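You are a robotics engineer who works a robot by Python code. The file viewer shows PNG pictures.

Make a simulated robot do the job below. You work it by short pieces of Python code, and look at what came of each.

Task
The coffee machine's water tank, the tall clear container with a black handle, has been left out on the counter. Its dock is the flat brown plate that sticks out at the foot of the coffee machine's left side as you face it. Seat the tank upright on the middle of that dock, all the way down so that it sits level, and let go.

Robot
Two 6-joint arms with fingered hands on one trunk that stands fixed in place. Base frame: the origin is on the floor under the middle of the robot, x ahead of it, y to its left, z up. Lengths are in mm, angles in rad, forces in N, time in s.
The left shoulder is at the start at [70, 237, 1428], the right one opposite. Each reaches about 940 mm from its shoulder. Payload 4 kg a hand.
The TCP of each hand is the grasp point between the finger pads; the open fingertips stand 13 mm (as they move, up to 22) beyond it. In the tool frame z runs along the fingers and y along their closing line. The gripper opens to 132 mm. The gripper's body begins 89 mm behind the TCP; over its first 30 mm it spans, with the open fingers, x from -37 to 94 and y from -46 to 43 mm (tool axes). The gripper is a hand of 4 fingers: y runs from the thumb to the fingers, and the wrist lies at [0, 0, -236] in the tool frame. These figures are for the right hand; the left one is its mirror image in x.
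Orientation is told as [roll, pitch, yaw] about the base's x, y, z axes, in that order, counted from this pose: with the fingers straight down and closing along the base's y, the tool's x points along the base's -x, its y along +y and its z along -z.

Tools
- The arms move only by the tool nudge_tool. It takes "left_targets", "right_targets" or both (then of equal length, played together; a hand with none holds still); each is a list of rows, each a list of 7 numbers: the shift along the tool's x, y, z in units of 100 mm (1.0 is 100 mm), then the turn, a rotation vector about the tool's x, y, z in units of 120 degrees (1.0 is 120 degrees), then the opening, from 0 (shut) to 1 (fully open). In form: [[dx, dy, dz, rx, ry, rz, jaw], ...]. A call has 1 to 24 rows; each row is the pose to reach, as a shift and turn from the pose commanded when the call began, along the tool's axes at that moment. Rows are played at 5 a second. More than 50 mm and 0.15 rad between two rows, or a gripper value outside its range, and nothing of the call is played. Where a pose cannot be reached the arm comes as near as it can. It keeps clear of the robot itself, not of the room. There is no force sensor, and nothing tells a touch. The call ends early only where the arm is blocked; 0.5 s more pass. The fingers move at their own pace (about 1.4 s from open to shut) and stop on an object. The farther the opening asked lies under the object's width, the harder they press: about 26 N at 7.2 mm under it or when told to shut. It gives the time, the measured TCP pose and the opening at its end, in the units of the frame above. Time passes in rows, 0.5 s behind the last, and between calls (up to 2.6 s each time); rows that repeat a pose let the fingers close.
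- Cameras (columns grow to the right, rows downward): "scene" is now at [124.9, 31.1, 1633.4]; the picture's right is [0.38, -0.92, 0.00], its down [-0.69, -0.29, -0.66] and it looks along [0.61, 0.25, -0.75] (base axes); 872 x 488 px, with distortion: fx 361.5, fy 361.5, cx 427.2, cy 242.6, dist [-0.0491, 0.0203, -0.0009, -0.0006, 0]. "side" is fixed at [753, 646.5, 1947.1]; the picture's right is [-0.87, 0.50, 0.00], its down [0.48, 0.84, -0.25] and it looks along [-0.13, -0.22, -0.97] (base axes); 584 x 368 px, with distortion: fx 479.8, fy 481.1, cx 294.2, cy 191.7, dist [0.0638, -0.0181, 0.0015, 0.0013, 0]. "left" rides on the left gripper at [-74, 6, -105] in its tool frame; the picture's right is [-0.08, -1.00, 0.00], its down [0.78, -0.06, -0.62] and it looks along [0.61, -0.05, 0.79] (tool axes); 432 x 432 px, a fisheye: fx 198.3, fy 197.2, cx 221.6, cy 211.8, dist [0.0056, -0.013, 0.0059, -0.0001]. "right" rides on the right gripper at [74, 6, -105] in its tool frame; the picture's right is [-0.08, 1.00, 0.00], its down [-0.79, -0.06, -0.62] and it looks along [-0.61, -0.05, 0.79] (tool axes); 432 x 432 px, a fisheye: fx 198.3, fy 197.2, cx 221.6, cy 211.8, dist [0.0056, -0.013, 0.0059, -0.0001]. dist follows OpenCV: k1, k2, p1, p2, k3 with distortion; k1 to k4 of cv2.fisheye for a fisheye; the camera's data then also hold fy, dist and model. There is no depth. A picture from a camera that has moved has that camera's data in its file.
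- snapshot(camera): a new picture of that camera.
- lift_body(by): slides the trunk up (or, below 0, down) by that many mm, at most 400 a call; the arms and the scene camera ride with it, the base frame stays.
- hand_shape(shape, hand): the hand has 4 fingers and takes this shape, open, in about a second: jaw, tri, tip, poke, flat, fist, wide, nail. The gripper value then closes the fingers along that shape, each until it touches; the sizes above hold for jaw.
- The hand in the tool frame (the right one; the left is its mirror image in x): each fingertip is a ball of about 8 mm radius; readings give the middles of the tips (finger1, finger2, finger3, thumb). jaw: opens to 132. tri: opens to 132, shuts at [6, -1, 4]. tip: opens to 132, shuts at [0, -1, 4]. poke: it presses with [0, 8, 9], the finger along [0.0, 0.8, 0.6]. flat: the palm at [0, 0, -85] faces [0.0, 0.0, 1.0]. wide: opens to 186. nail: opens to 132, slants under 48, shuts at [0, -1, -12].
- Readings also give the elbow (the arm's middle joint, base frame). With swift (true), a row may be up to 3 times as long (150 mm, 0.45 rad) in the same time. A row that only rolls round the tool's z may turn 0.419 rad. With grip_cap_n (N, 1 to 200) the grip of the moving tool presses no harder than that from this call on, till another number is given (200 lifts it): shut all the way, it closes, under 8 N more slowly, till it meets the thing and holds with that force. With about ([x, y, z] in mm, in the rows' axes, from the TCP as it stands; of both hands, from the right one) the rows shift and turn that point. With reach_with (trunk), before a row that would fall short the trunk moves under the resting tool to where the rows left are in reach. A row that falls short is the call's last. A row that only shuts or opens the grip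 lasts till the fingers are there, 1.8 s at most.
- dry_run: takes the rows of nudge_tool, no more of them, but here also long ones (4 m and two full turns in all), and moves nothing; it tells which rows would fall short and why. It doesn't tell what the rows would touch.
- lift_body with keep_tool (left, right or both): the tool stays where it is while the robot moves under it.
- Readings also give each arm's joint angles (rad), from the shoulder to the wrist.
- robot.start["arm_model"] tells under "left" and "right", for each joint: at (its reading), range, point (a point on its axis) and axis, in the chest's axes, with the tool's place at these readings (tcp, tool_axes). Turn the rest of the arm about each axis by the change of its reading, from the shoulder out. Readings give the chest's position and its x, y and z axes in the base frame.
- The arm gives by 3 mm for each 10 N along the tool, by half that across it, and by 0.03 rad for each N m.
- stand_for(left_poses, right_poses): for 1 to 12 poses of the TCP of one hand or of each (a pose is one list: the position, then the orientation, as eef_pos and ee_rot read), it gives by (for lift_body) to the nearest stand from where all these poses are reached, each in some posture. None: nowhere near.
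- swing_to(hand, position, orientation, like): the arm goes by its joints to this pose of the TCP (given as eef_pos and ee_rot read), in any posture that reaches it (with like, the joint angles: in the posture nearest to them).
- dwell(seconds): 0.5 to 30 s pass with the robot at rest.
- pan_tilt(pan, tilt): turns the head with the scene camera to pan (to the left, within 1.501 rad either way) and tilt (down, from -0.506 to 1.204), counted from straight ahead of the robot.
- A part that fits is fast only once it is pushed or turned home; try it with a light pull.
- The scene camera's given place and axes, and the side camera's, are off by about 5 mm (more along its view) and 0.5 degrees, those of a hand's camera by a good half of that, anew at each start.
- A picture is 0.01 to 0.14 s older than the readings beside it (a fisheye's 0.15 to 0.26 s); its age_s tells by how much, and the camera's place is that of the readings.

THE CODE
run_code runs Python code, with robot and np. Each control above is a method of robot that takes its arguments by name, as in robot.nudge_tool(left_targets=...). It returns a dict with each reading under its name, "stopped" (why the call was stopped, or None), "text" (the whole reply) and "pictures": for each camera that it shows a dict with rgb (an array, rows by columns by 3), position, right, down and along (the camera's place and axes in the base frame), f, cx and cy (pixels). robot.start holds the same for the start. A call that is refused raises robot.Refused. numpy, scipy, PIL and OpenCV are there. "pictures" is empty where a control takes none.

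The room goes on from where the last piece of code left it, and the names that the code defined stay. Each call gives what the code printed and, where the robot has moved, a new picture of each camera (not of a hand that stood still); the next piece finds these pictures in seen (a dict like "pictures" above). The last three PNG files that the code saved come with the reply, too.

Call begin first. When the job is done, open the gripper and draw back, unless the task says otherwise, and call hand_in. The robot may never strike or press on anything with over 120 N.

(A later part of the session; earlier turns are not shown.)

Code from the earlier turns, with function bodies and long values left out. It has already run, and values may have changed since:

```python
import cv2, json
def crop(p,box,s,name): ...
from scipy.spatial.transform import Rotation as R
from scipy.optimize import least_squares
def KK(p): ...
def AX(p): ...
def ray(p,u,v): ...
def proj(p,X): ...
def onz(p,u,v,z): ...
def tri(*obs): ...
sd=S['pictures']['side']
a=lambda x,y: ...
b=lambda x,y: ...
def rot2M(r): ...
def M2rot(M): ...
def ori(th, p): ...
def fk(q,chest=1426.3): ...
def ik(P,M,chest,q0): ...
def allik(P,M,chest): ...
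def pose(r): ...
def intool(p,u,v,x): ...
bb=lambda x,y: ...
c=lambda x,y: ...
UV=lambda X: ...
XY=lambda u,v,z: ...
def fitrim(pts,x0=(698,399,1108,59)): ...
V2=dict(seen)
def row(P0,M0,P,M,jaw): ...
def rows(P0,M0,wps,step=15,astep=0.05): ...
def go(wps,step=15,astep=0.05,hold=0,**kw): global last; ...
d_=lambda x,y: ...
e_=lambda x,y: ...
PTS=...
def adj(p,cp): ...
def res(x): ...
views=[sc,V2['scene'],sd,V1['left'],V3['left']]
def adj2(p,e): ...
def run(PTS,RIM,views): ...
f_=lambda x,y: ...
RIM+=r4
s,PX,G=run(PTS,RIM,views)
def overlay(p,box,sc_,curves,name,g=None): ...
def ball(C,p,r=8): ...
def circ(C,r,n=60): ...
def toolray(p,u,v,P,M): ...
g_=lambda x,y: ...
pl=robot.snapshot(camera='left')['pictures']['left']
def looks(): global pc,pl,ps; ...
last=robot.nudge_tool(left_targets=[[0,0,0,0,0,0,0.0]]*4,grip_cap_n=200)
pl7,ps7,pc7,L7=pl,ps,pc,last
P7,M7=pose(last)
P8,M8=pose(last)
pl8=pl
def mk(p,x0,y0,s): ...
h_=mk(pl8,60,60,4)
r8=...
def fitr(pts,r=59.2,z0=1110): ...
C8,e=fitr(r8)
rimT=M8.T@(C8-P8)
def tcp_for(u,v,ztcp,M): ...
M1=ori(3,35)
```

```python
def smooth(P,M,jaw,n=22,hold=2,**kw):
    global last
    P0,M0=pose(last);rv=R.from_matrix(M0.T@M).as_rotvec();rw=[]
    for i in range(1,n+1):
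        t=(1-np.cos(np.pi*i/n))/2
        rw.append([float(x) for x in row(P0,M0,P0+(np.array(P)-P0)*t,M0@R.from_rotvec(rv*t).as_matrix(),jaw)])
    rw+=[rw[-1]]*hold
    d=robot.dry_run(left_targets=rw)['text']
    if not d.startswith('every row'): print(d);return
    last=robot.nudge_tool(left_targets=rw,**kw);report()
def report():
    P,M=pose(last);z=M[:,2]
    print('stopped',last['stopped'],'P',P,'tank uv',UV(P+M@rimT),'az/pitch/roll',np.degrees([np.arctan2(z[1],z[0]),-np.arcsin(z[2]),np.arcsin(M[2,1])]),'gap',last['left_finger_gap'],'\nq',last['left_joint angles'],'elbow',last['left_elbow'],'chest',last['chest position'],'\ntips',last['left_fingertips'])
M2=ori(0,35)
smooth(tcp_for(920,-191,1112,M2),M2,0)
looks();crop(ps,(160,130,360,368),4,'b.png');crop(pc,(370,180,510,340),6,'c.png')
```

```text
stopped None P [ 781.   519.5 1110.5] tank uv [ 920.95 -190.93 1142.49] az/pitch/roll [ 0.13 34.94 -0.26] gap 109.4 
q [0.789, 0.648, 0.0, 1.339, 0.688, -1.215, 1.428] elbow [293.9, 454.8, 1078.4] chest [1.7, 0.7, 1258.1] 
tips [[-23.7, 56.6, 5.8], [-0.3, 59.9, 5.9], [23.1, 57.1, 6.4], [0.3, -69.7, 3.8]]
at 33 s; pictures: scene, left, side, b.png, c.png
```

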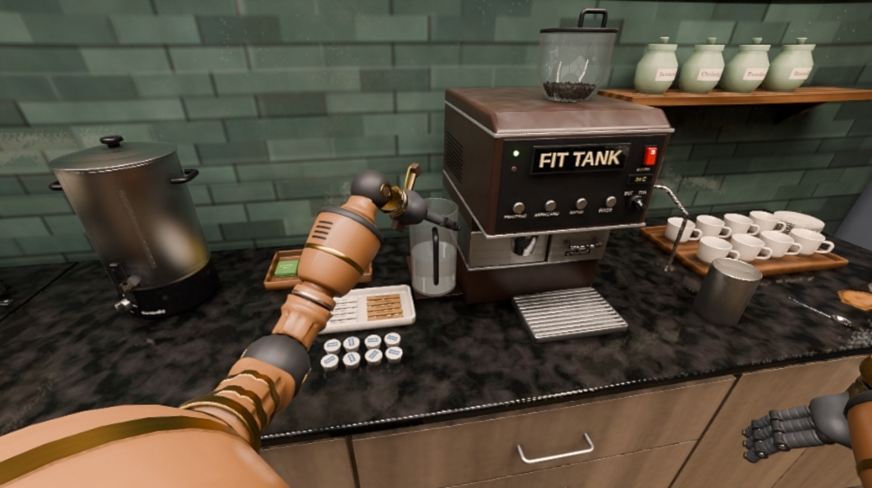

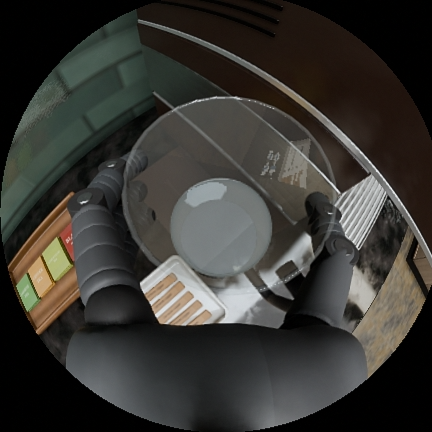

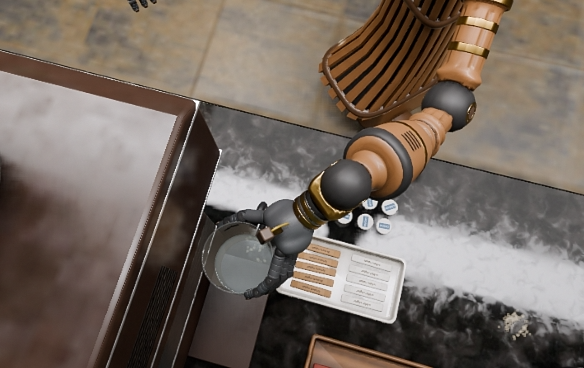

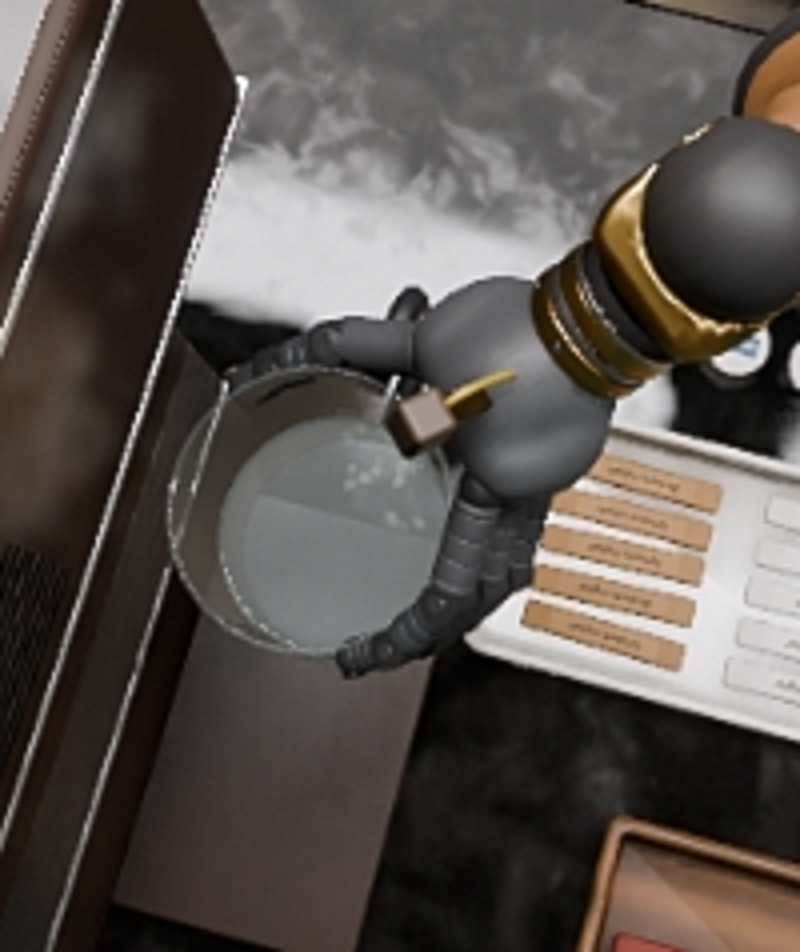

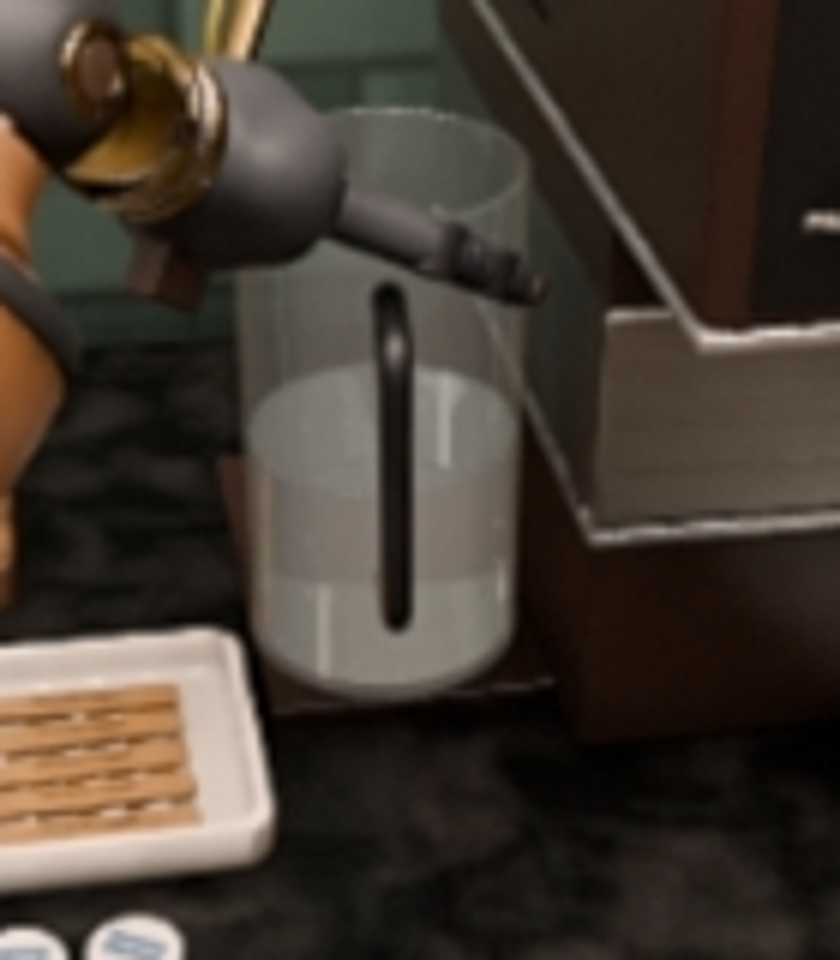

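```python
pc9=pc
M2=ori(-1,35)
smooth(tcp_for(1011,-194,1108,M2),M2,0,n=20)
looks();L10=last;pl10,ps10,pc10=pl,ps,pc
crop(ps,(160,180,340,368),5,'b.png');crop(pc,(370,180,510,340),6,'c.png');crop(pl,(60,60,380,330),4,'a.png')
# height of tank's bottom at the start (front of base circle), from calibrated views
def at_r(o,C,r,near=True):
    O,d=ray(G[id(o[0])],o[1],o[2]);w=O[:2]-C[:2];A=d[:2]@d[:2];B=2*w@d[:2];Cc=w@w-r*r;t=(-B+(-1 if near else 1)*np.sqrt(B*B-4*A*Cc))/(2*A);return O+t*d
C0=np.array([699.4,403.7])
for r_ in (59,56): print(r_,at_r(e_(420,958),C0,r_),at_r(a(570,852),C0,r_),at_r(d_(620,1020),C0,r_),at_r(f_(610,780),C0,r_))
```

```text
stopped None P [ 847.3  582.5 1110.2] tank uv [1012.26 -193.55 1142.14] az/pitch/roll [-0.96 35.28  0.03] gap 110.2 
q [1.138, 0.576, 0.0, 0.728, 0.677, -1.058, 1.065] elbow [354.1, 433.4, 1161.8] chest [2.4, 2.5, 1258.1] 
tips [[-23.7, 56.6, 5.8], [-0.3, 59.9, 5.9], [23.1, 57.1, 6.4], [0.3, -69.7, 3.8]]
59 [650.48 370.71 879.66] [646.18 378.24 878.97] [640.67 398.07 875.15] [640.76 397.22 892.82]
56 [653.06 372.26 876.65] [648.7  379.92 875.34] [643.67 398.16 860.39] [643.83 396.76 852.58]
at 38 s; pictures: scene, left, side, b.png, c.png, a.png
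```

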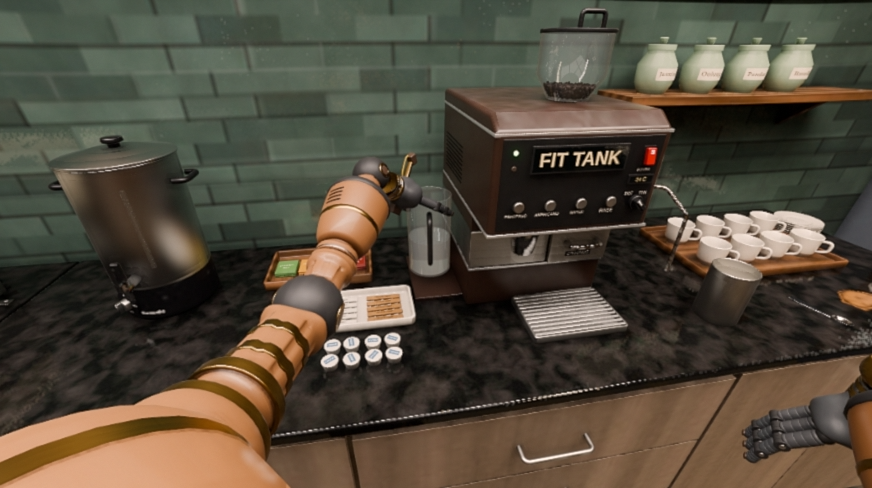

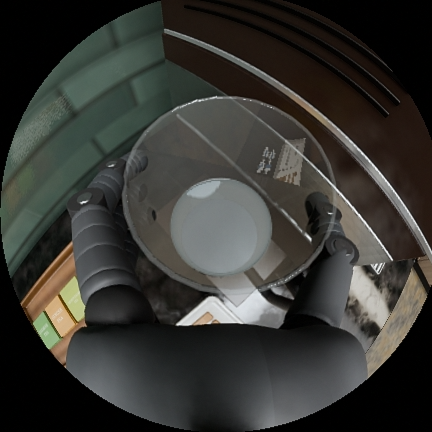

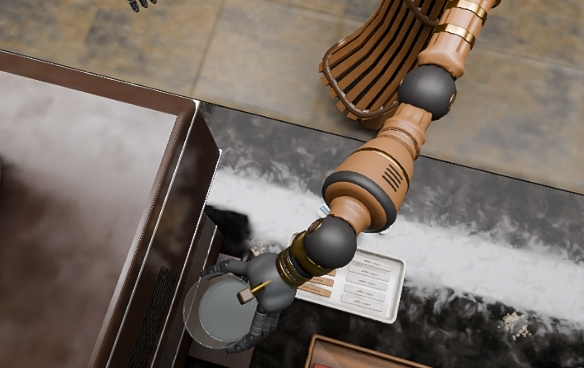

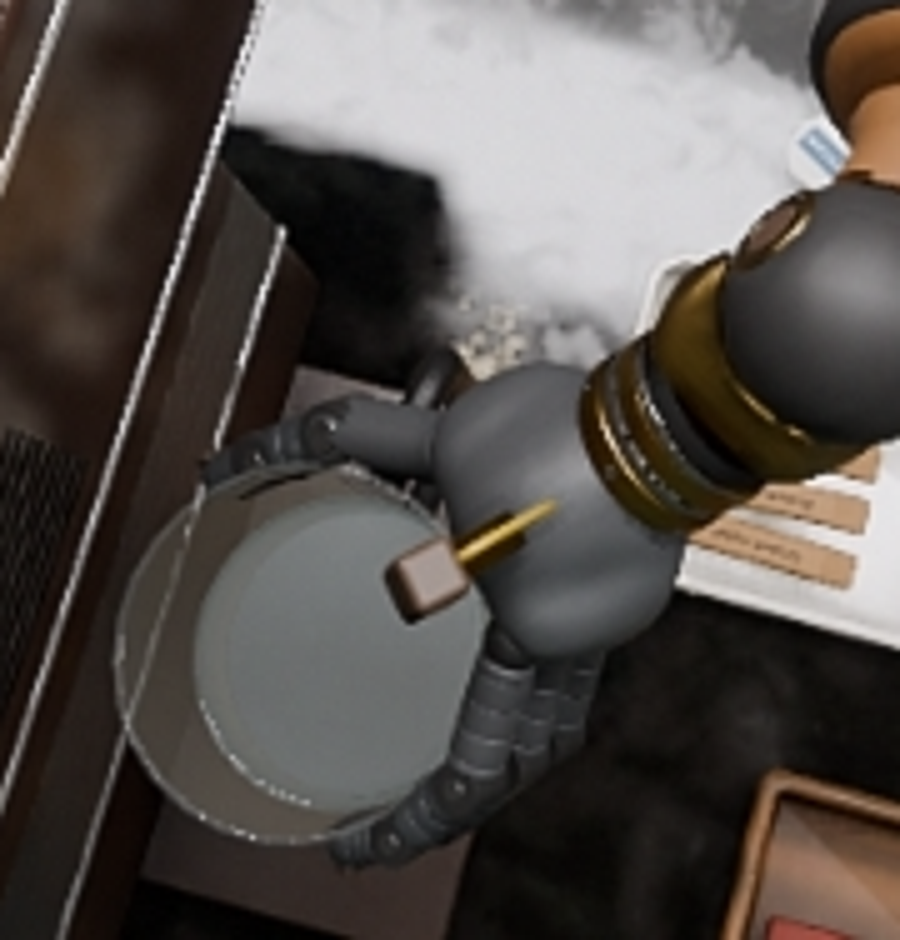

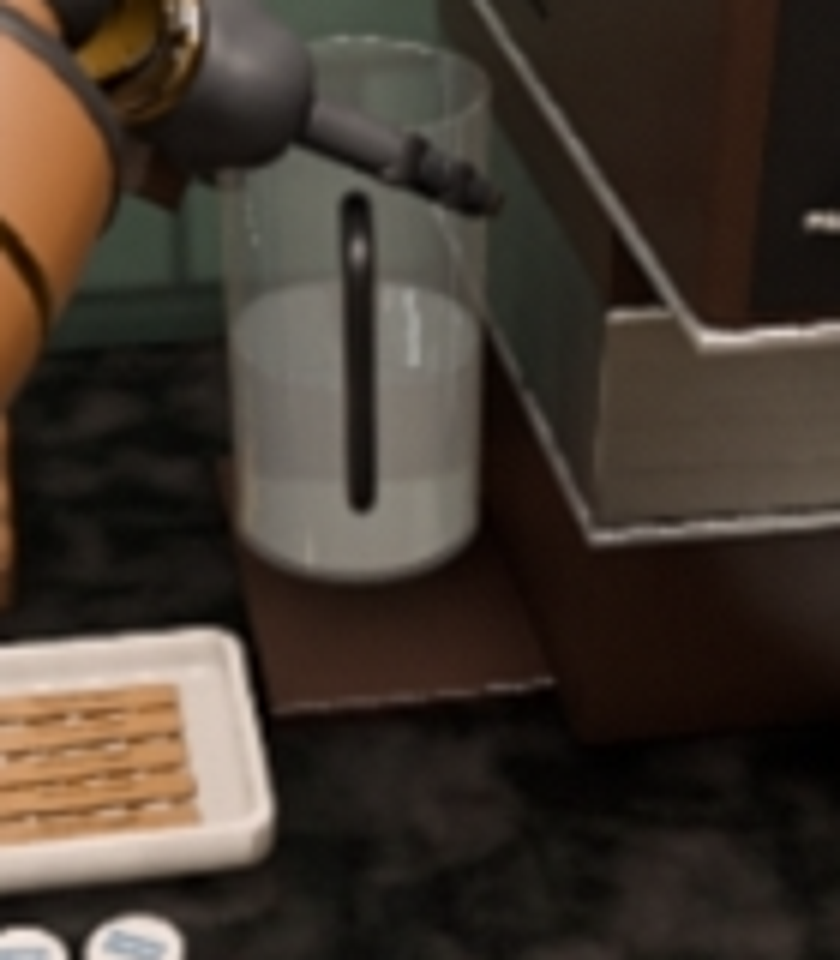

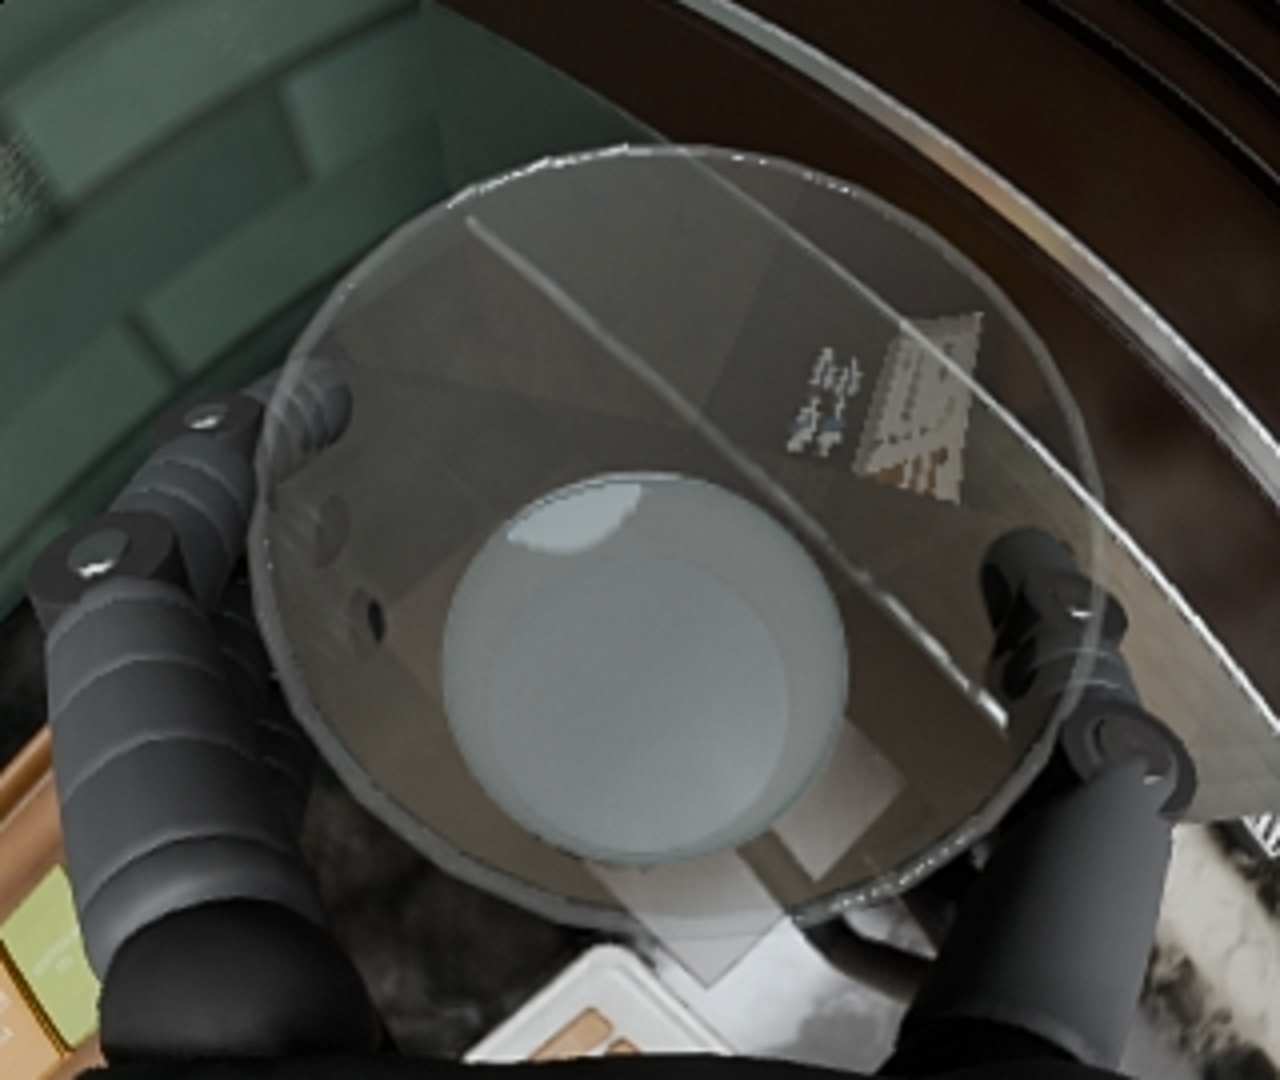

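```python
i_=mk(pl10,60,60,4);j_=mk(pc10,370,180,6);k_=mk(ps10,160,180,5)
for n,xy in dict(FL=(710,988),FR=(905,778),BL=(384,615),band=(1008,730),bandback=(468,218)).items(): PTS[n].append(i_(*xy))
for n,xy in dict(FL=(275,714),FR=(555,682),BL=(219,459),band=(595,545),bandtop=(607,314),head=(703,348),sug=(177,684),sug2=(199,822)).items(): PTS[n].append(j_(*xy))
views+= [pl10,pc10]
s,PX,G=run(PTS,RIM,views)
P10,M10=pose(L10)
r10=[i_(*p) for p in [(257,520),(295,355),(350,288),(455,203),(545,163),(680,150),(830,185),(980,270),(1100,520),(1085,680),(985,820),(880,885),(640,928),(450,862),(285,680)]]
C10,e=fitr(r10,z0=1140);print('rim raw',UV(C10),e,M10.T@(C10-P10))
g10=G[id(pl10)];C10,e=fitr([(g10,u,v) for _,u,v in r10],z0=1140);print('rim adj',UV(C10),e,M10.T@(C10-P10))
gs=G[id(sd)];print('rim side',UV(fitr([(gs,*k_(*p)[1:]) for p in [(116,660),(135,570),(190,505),(270,468),(345,466),(135,750),(200,820),(290,843)]],z0=1140)[0]))
dockC=(PX['FL']+PX['FR']+PX['BL']+PX['BR'])/4;print('dock centre',UV(dockC))
def seg(A,B,n=25): return np.array([A+(B-A)*t for t in np.linspace(0,1,n)])
dockO=np.vstack([seg(PX[x],PX[y]) for x,y in [('FL','FR'),('FR','BR'),('BR','BL'),('BL','FL')]])
def model(C): return [(circ(C,59.2),'red'),(circ(C-[0,0,219.5],59.2),'yellow'),(circ(C-[0,0,125],56),'cyan'),(dockO,'lime')]
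overlay(pl10,(60,60,380,330),4,model(C10),'a.png',g10);overlay(ps10,(160,180,340,368),5,model(C10),'b.png',gs);overlay(pc10,(370,180,510,340),6,model(C10),'c.png',G[id(pc10)])
```

```text
[[-0.04  0.68 -0.24 -1.38 -0.65  0.1 ]
 [-0.14  0.66 -0.69 -0.43 -0.15  0.17]
 [ 0.29 -0.27  0.51 -1.4   0.49  0.51]
 [ 0.17  0.25  0.05 -0.3   0.08 -0.21]
 [-0.27 -0.08 -0.07 -0.15 -0.13  0.31]
 [-0.   -0.   -0.   -0.   -0.   -0.  ]
 [-0.95  0.43  0.76 -0.55 -0.6  -0.27]
 [ 0.95 -0.64  0.47 -0.12  0.28  0.43]
 [ 0.23 -0.44 -0.04 -0.04  1.31  0.56]
 [-0.09  0.45 -1.49 -0.17 -0.12 -0.17]
 [ 0.08 -0.03 -0.02 -0.02 -0.28 -0.03]] rms 3.5687743563832024
rim [ 700.4   402.58 1096.32   59.44] [ 779.93 -210.59 1096.32] sd [2.36 2.17 3.28 0.47]
FL [740.21 537.04 884.74] [ 903.16 -143.66  884.74]
BL [896.33 692.76 883.9 ] [1123.66 -143.95  883.9 ]
FR [830.56 446.98 885.28] [ 903.36 -271.24  885.28]
BR [985.92 602.44 885.38] [1123.15 -271.16  885.38]
head [ 724.2   334.34 1141.42] [ 748.51 -275.67 1141.42]
band [807.59 415.94 984.56] [ 865.17 -276.94  984.56]
bandtop [ 805.91  415.74 1095.37] [ 863.84 -275.9  1095.37]
bandback [1043.01  652.85  987.41] [1199.16 -275.89  987.41]
sug [731.51 586.96 882.7 ] [ 932.31 -102.21  882.7 ]
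sug2 [659.88 514.53 886.18] [ 830.44 -102.77  886.18]
hT [ 656.23  362.72 1066.84] [ 720.51 -207.55 1066.84]
hL [655.27 363.46 935.47] [ 720.36 -206.34  935.47]
drip [779.13 211.34 889.65] [ 700.38 -401.49  889.65]
rim raw [1010.44 -195.57 1141.18] 1.4003660083049496 [-28.51  -6.19 -13.34]
rim adj [1009.48 -195.65 1140.76] 1.42494317085972 [-27.82  -6.94 -13.59]
rim side [ 983.85  -16.46 1950.46]
dock centre [1013.33 -207.5   884.83]
at 38 s; pictures: a.png, b.png, c.png
```

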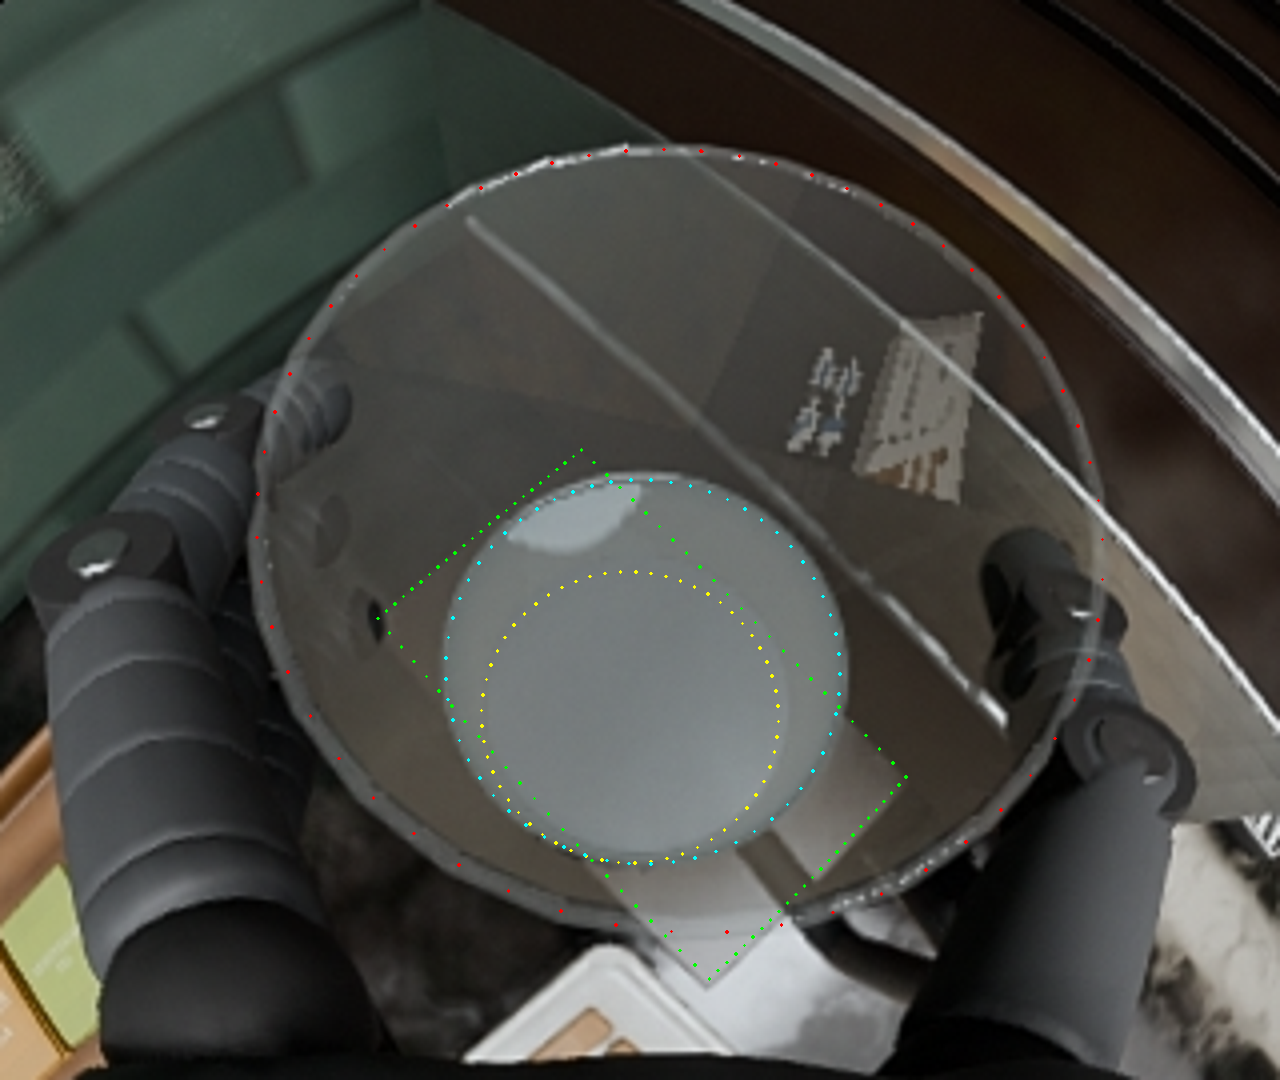

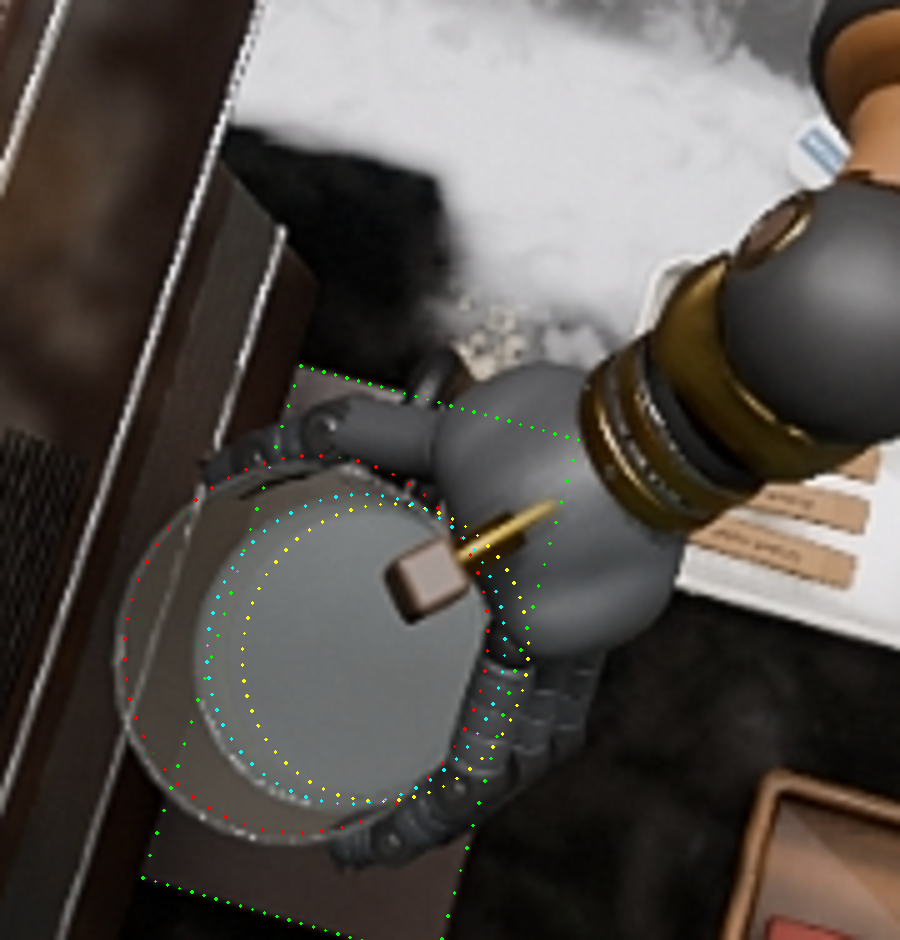

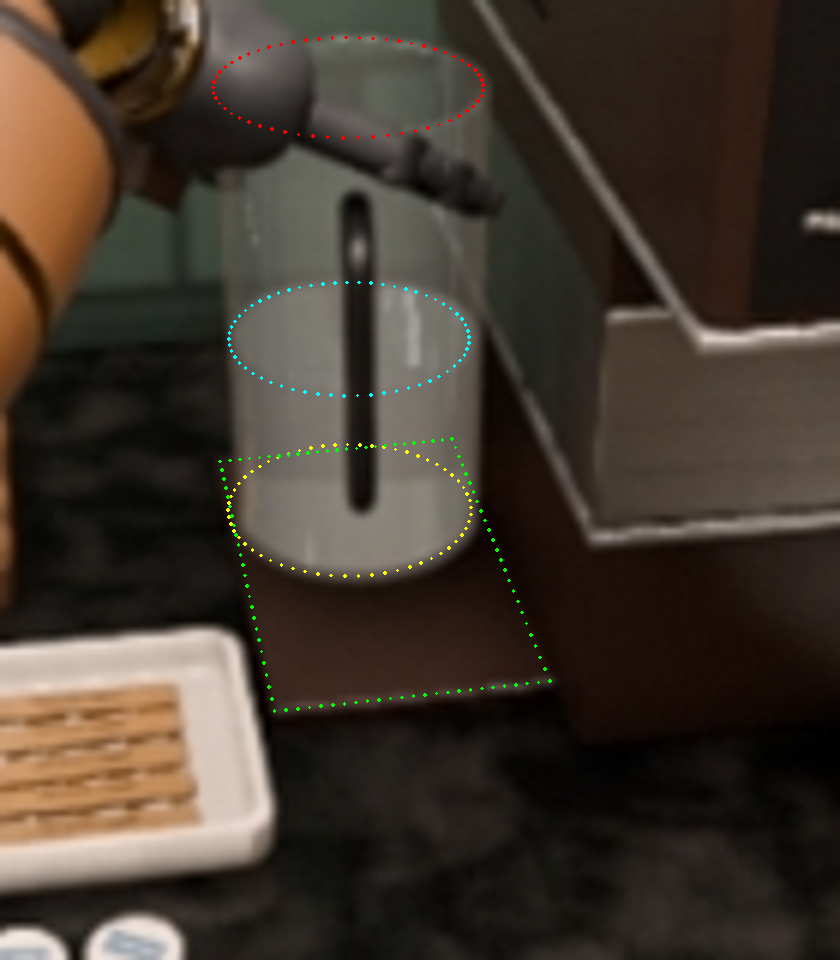

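```python
for n in PTS:
    e=[np.linalg.norm(proj(G[id(p)],PX[n])[0]-[u,v]) for p,u,v in PTS[n]]
    if max(e)>2.5: print(n,np.round(e,1));PTS[n]=[o for o,x in zip(PTS[n],e) if not(o[0] is pl10 and x>2.5)]
s,PX,G=run(PTS,RIM,views);gs=G[id(sd)]
dockC=(PX['FL']+PX['FR']+PX['BL']+PX['BR'])/4;print('dock centre',UV(dockC))
dockO=np.vstack([seg(PX[x],PX[y]) for x,y in [('FL','FR'),('FR','BR'),('BR','BL'),('BL','FL')]])
smooth(P10+XY(0,-6,-23),ori(-1,35),0,n=14)
looks();L11=last
crop(ps,(160,180,340,368),5,'b.png');crop(pc,(380,180,490,320),7,'c.png');crop(pl,(60,60,380,330),4,'a.png')
```

```text
head [0.7 1.2 1.5 0.5 0.1 3.3 0.3]
band [ 1.   2.   0.4  0.2  1.1  0.4 28.3  0.1]
[[-0.12  0.47  0.24 -1.32 -0.76 -0.07]
 [-0.02  0.26 -0.37 -0.65 -0.09  0.25]
 [ 0.22 -0.31  0.47 -1.1   0.2   0.3 ]
 [ 0.11  0.22  0.08 -0.21  0.03 -0.21]
 [-0.21 -0.07 -0.03 -0.19 -0.12  0.27]
 [ 0.    0.   -0.   -0.   -0.    0.  ]
 [-0.65  0.67  0.82 -0.63 -0.64 -0.21]
 [ 0.93 -0.68  0.25 -0.15  0.31  0.46]
 [ 0.14 -0.24 -0.62  0.01  1.37  0.7 ]
 [-0.17  0.09 -0.21 -0.07 -0.4  -0.57]
 [ 0.07 -0.04 -0.02 -0.06 -0.27 -0.1 ]] rms 0.8166663743894348
rim [ 699.6   403.03 1097.95   59.05] [ 779.68 -209.7  1097.95] sd [2.33 2.12 3.18 0.46]
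FL [739.83 537.51 886.45] [ 903.23 -143.06  886.45]
BL [896.34 693.66 884.88] [1124.31 -143.32  884.88]
FR [831.08 447.72 885.9 ] [ 904.25 -271.08  885.9 ]
BR [984.22 602.46 887.96] [1121.96 -269.94  887.96]
head [ 723.06  335.3  1142.91] [ 748.38 -274.19 1142.91]
band [802.78 415.69 991.12] [ 861.59 -273.72  991.12]
bandtop [ 804.02  416.13 1097.39] [ 862.78 -274.28 1097.39]
bandback [1042.02  653.49  988.78] [1198.91 -274.73  988.78]
sug [730.87 587.06 884.87] [ 931.92 -101.69  884.87]
sug2 [659.61 514.75 888.28] [ 830.4  -102.43  888.28]
hT [ 655.68  363.5  1068.64] [ 720.68 -206.6  1068.64]
hL [655.02 364.24 937.71] [ 720.73 -205.62  937.71]
drip [778.39 213.05 892.1 ] [ 701.05 -399.76  892.1 ]
dock centre [1013.44 -206.85  886.3 ]
stopped None P [ 850.5  577.  1086.5] tank uv [1010.38 -199.51 1118.49] az/pitch/roll [-1.35 34.77  0.07] gap 110.2 
q [1.115, 0.567, 0.0, 0.698, 0.705, -1.007, 1.031] elbow [353.3, 427.9, 1153.4] chest [2.5, 2.5, 1258.1] 
tips [[-23.7, 56.6, 5.8], [-0.3, 59.9, 5.9], [23.1, 57.1, 6.4], [0.3, -69.7, 3.8]]
at 41 s; pictures: scene, left, side, b.png, c.png, a.png
```

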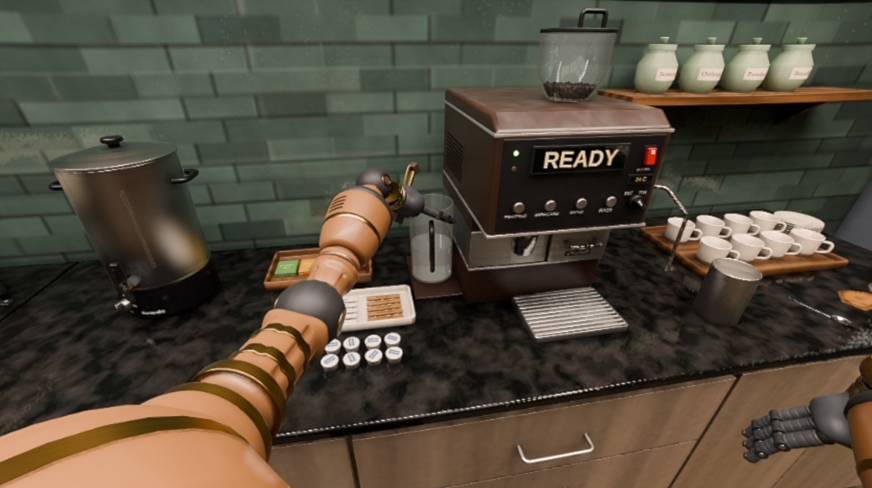

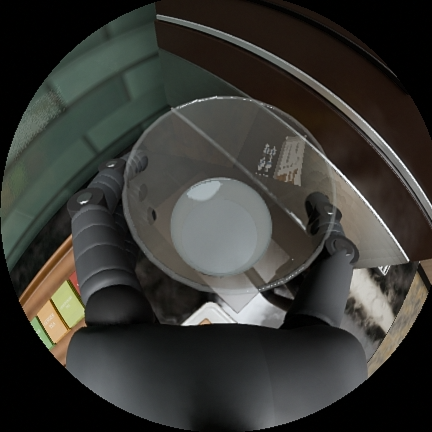

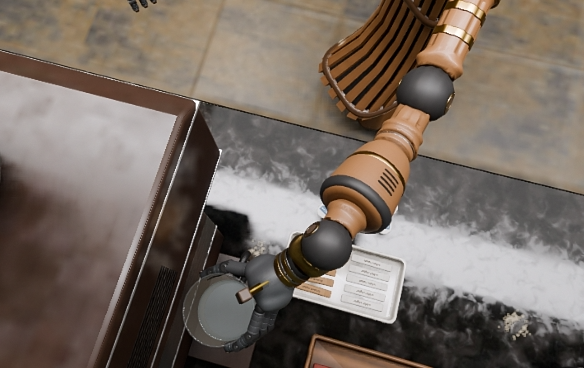

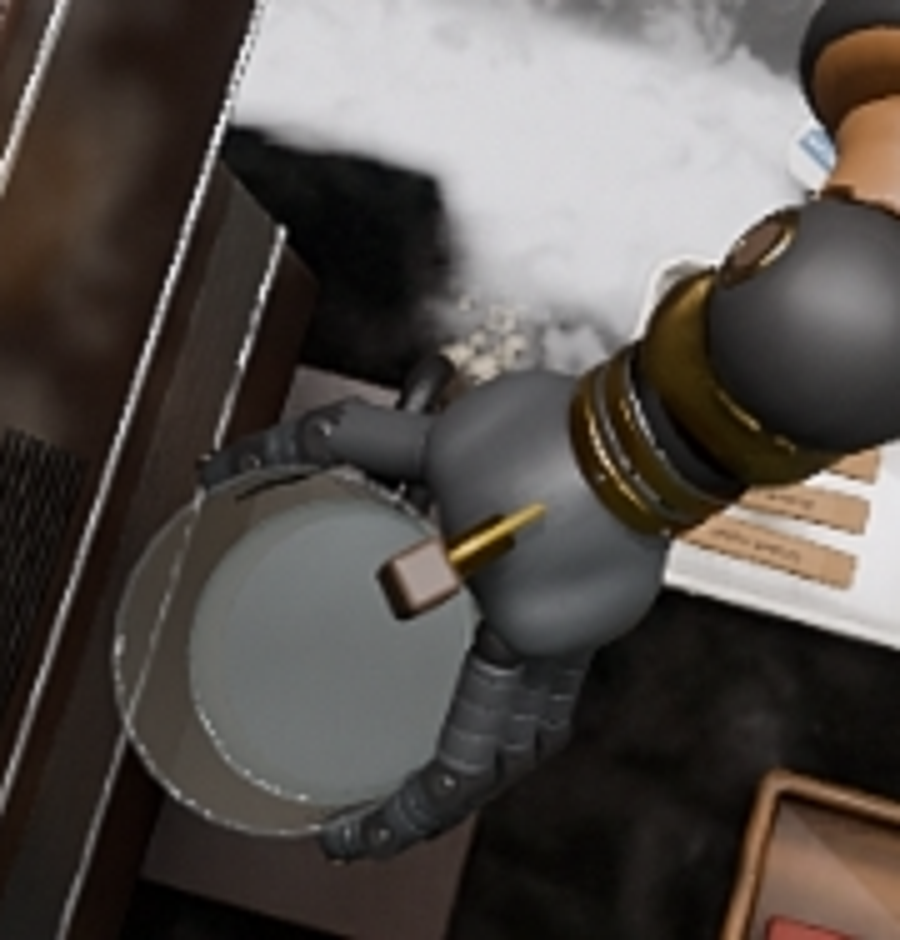

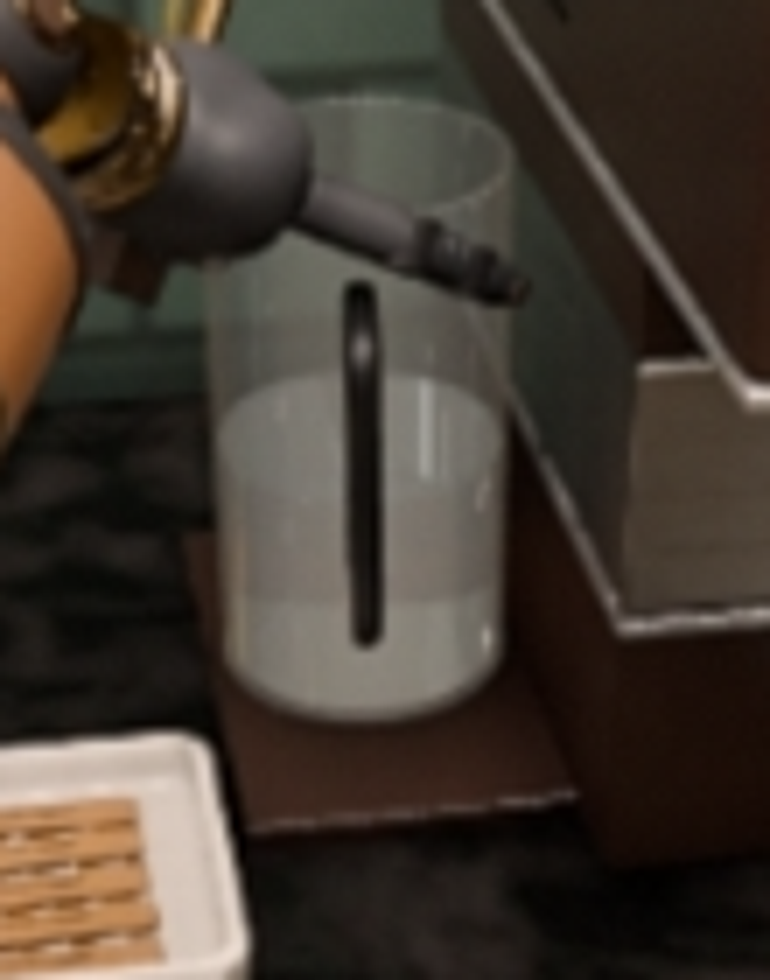

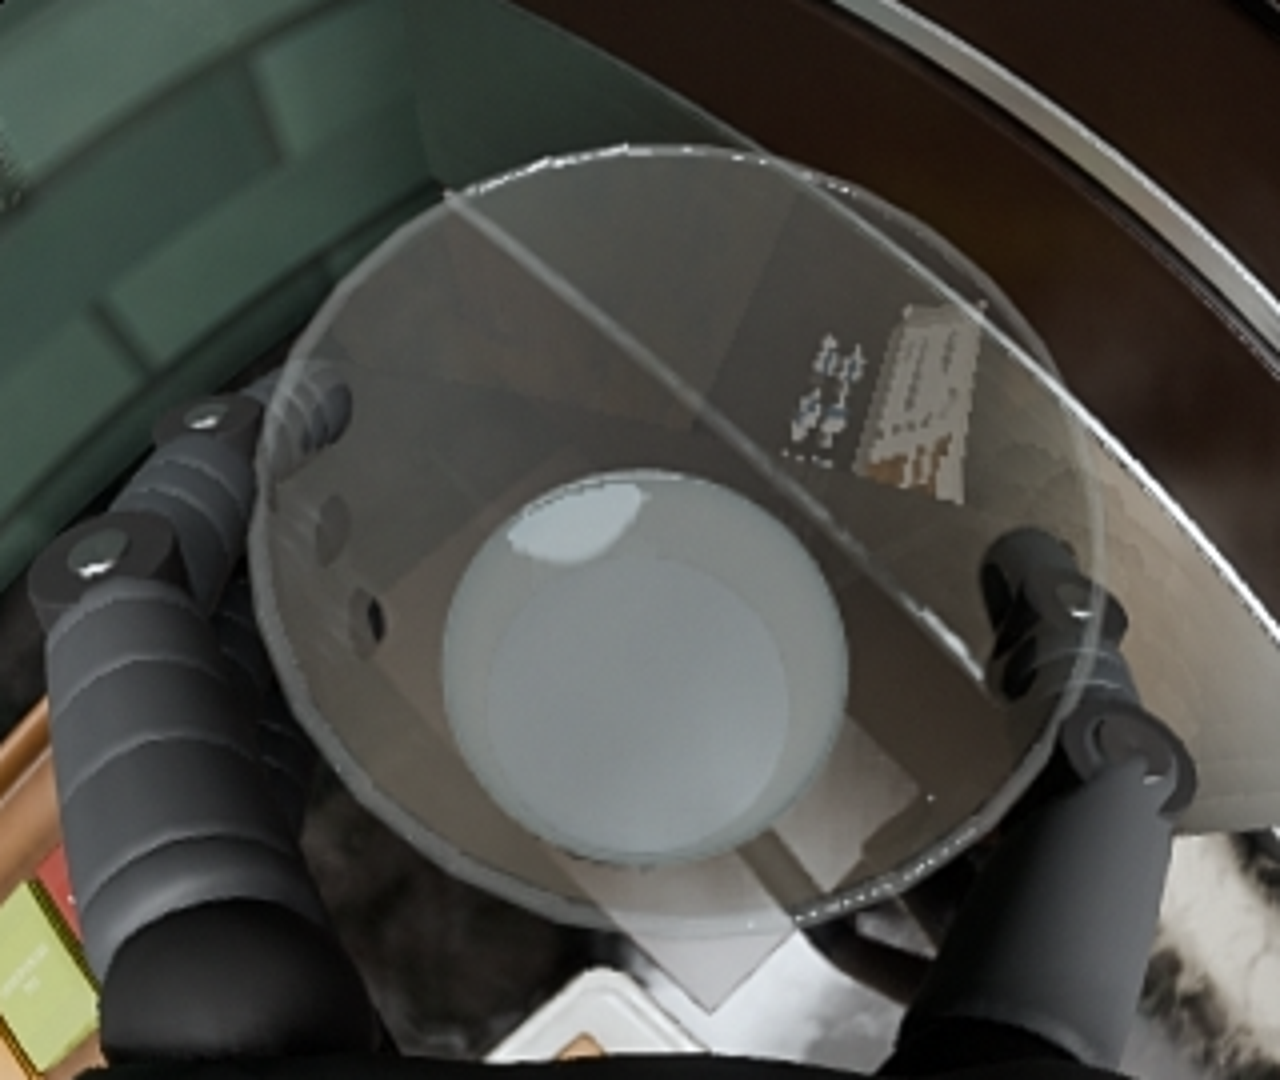

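```python
pl11,ps11,pc11=pl,ps,pc
gc=G[id(pc10)]
j_=mk(gc,380,180,7);k_=mk(gs,160,180,5)
def fit_tank(rim_obs,bot_obs,x0):
    # x: rim centre xyz, tilt x,y, ; pixel distance to projected circles
    ts=np.linspace(0,2*np.pi,720)
    def f(x):
        Rm=R.from_rotvec([x[3],x[4],0]).as_matrix();out=[]
        for obs,dz,r in ((rim_obs,0,59.1),(bot_obs,-H,59.6)):
            Cc=x[:3]+(np.c_[r*np.cos(ts),r*np.sin(ts),np.full(720,dz)])@Rm.T
            for p,u,v in obs:
                q=proj(p,Cc);i=np.argmin(np.linalg.norm(q-[u,v],axis=1));t=q[(i+1)%719]-q[i-1];t/=np.linalg.norm(t);w=np.array([u,v])-q[i];out.append(t[0]*w[1]-t[1]*w[0])
        return np.r_[out,x[3]/.05,x[4]/.05]
    t=least_squares(f,x0,x_scale=[1,1,1,.01,.01]);Rm=R.from_rotvec([t.x[3],t.x[4],0]).as_matrix()
    print('rim',UV(t.x[:3]),'base',UV(t.x[:3]+Rm@[0,0,-H]),'tilt deg',np.degrees(t.x[3:]),'rms px',t.fun.std());return t.x
H=220
# same fit at the start pose, as a reference for the bottom's height
g2=G[id(V2['scene'])];e2=mk(g2,390,210,7)
print('start');fit_tank([(G[id(p)],u,v) for p,u,v in RIM if p is sd or p is V2['scene']],[e2(*p) for p in [(258,880),(300,925),(420,958),(520,935),(572,880)]],[699,403,1098,0,0])
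print('now');x=fit_tank([j_(*p) for p in [(320,100),(380,95),(460,113),(512,155),(470,200)]]+[k_(*p) for p in [(114,660),(135,570),(190,505),(270,470),(340,468),(135,750),(200,818),(290,836)]],[j_(*p) for p in [(228,675),(270,708),(365,727),(450,710),(497,672)]],[855,570,1118,0,0])
print('dock',UV(dockC))
```

```text
start
rim [ 778.72 -209.08 1098.54] base [ 780.81 -208.32  878.55] tilt deg [ 0.53 -0.25] rms px 0.2864371422813758
now
rim [1012.8  -203.13 1116.79] base [1008.   -204.78  896.85] tilt deg [-1.19  0.58] rms px 0.35413964800101794
dock [1013.44 -206.85  886.3 ]
at 41 s; pictures: none, as the robot has not moved
```

```python
def rel(dw,jaw,n=4,hold=2,**kw):
    global last
    P0,M0=pose(last);t=M0.T@np.array(dw,float)/100
    rw=[[*map(float,t*i/n),0,0,0,jaw] for i in range(1,n+1)];rw+=[rw[-1]]*hold
    last=robot.nudge_tool(left_targets=rw,**kw)
def shift(A,B,box):
    ga=cv2.cvtColor(A['rgb'],cv2.COLOR_RGB2GRAY).astype(np.float32);gb=cv2.cvtColor(B['rgb'],cv2.COLOR_RGB2GRAY).astype(np.float32)
    x0,y0,x1,y1=box;m=8;T=cv2.resize(ga[y0:y1,x0:x1],None,fx=8,fy=8,interpolation=cv2.INTER_CUBIC);I=cv2.resize(gb[y0-m:y1+m,x0-m:x1+m],None,fx=8,fy=8,interpolation=cv2.INTER_CUBIC)
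    c_=cv2.matchTemplate(I,T,cv2.TM_CCOEFF_NORMED);j,i=np.unravel_index(c_.argmax(),c_.shape);return np.round([i/8-m,j/8-m],2)
def status():
    looks();P,M=pose(last)
    print('z',P[2],'uv',UV(P)[:2],'rot',last['left_ee_rot'],'stop',last['stopped'],'gap',last['left_finger_gap'],'| scene: tank base',shift(pc11,pc,(412,262,452,286)),'handle',shift(pc11,pc,(426,217,438,236)),'hand',shift(pc11,pc,(400,184,424,214)),'| hand cam rim',shift(pl11,pl,(180,92,222,106)),'water',shift(pl11,pl,(176,176,226,200)))
rel(XY(2.5,-2,-5),0);status()
for i in range(2): rel([0,0,-2.5],0,n=3);status()
```

```text
z 1082.3 uv [1011.38 -195.66] rot [0.002, -0.964, -0.026] stop None gap 110.2 | scene: tank base [0.5  0.88] handle [0.38 1.12] hand [0.62 1.25] | hand cam rim [0.12 0.  ] water [0.   0.12]
z 1080.2 uv [1011.17 -196.29] rot [0.004, -0.965, -0.028] stop None gap 110.2 | scene: tank base [0.75 1.38] handle [0.75 1.88] hand [1. 2.] | hand cam rim [-0.38  0.  ] water [0.12 0.  ]
z 1080.6 uv [1011.24 -196.93] rot [0.01, -0.968, -0.036] stop None gap 110.1 | scene: tank base [0.88 1.62] handle [1.12 2.38] hand [1.38 2.38] | hand cam rim [ 0.   -0.25] water [0.5  0.12]
at 45 s; pictures: scene, left, side
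```

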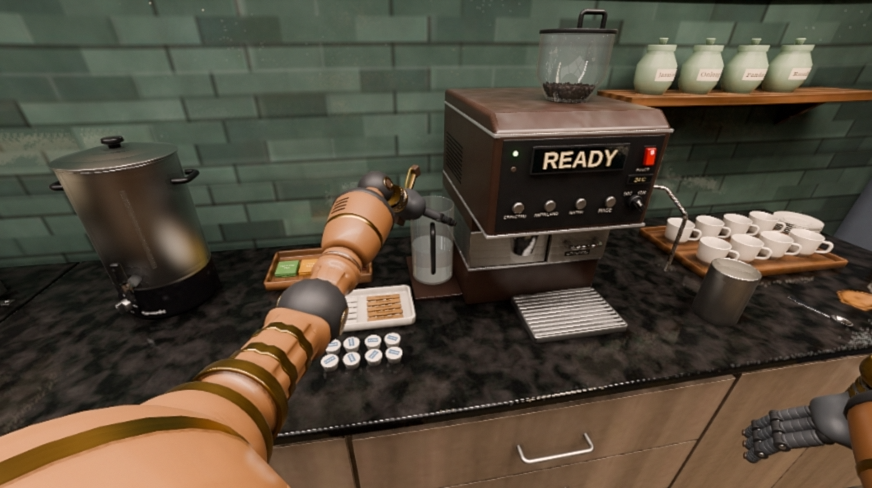

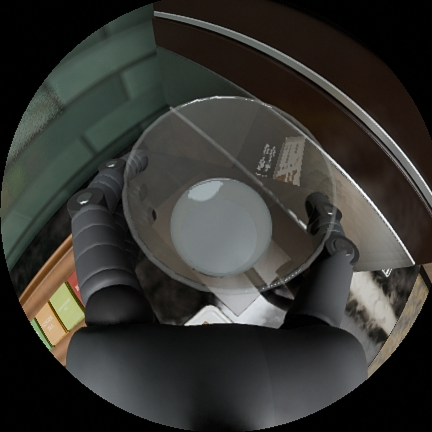

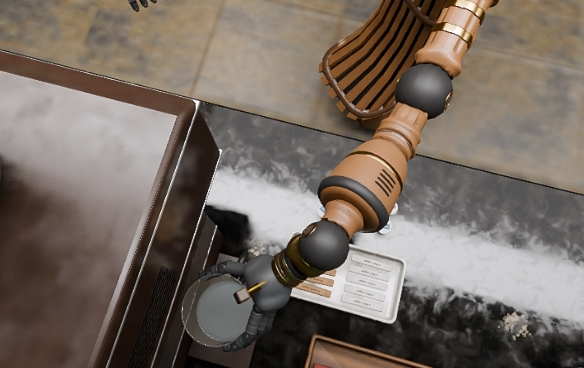

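```python
rel([0,0,-2],0,n=3);status()
crop(ps,(160,180,340,368),5,'b.png');crop(pc,(380,180,490,320),7,'c.png');crop(pl,(60,60,380,330),4,'a.png')
print(last['left_fingertips'])
```

```text
z 1080.6 uv [1011.1  -196.51] rot [0.01, -0.968, -0.036] stop None gap 109.6 | scene: tank base [0.75 1.62] handle [0.88 2.38] hand [1.12 2.62] | hand cam rim [ 1.   -0.75] water [0.38 0.  ]
[[-23.7, 56.6, 5.8], [-0.3, 59.9, 5.9], [23.1, 57.1, 6.4], [0.3, -69.7, 3.8]]
at 46 s; pictures: scene, side, b.png, c.png, a.png
```

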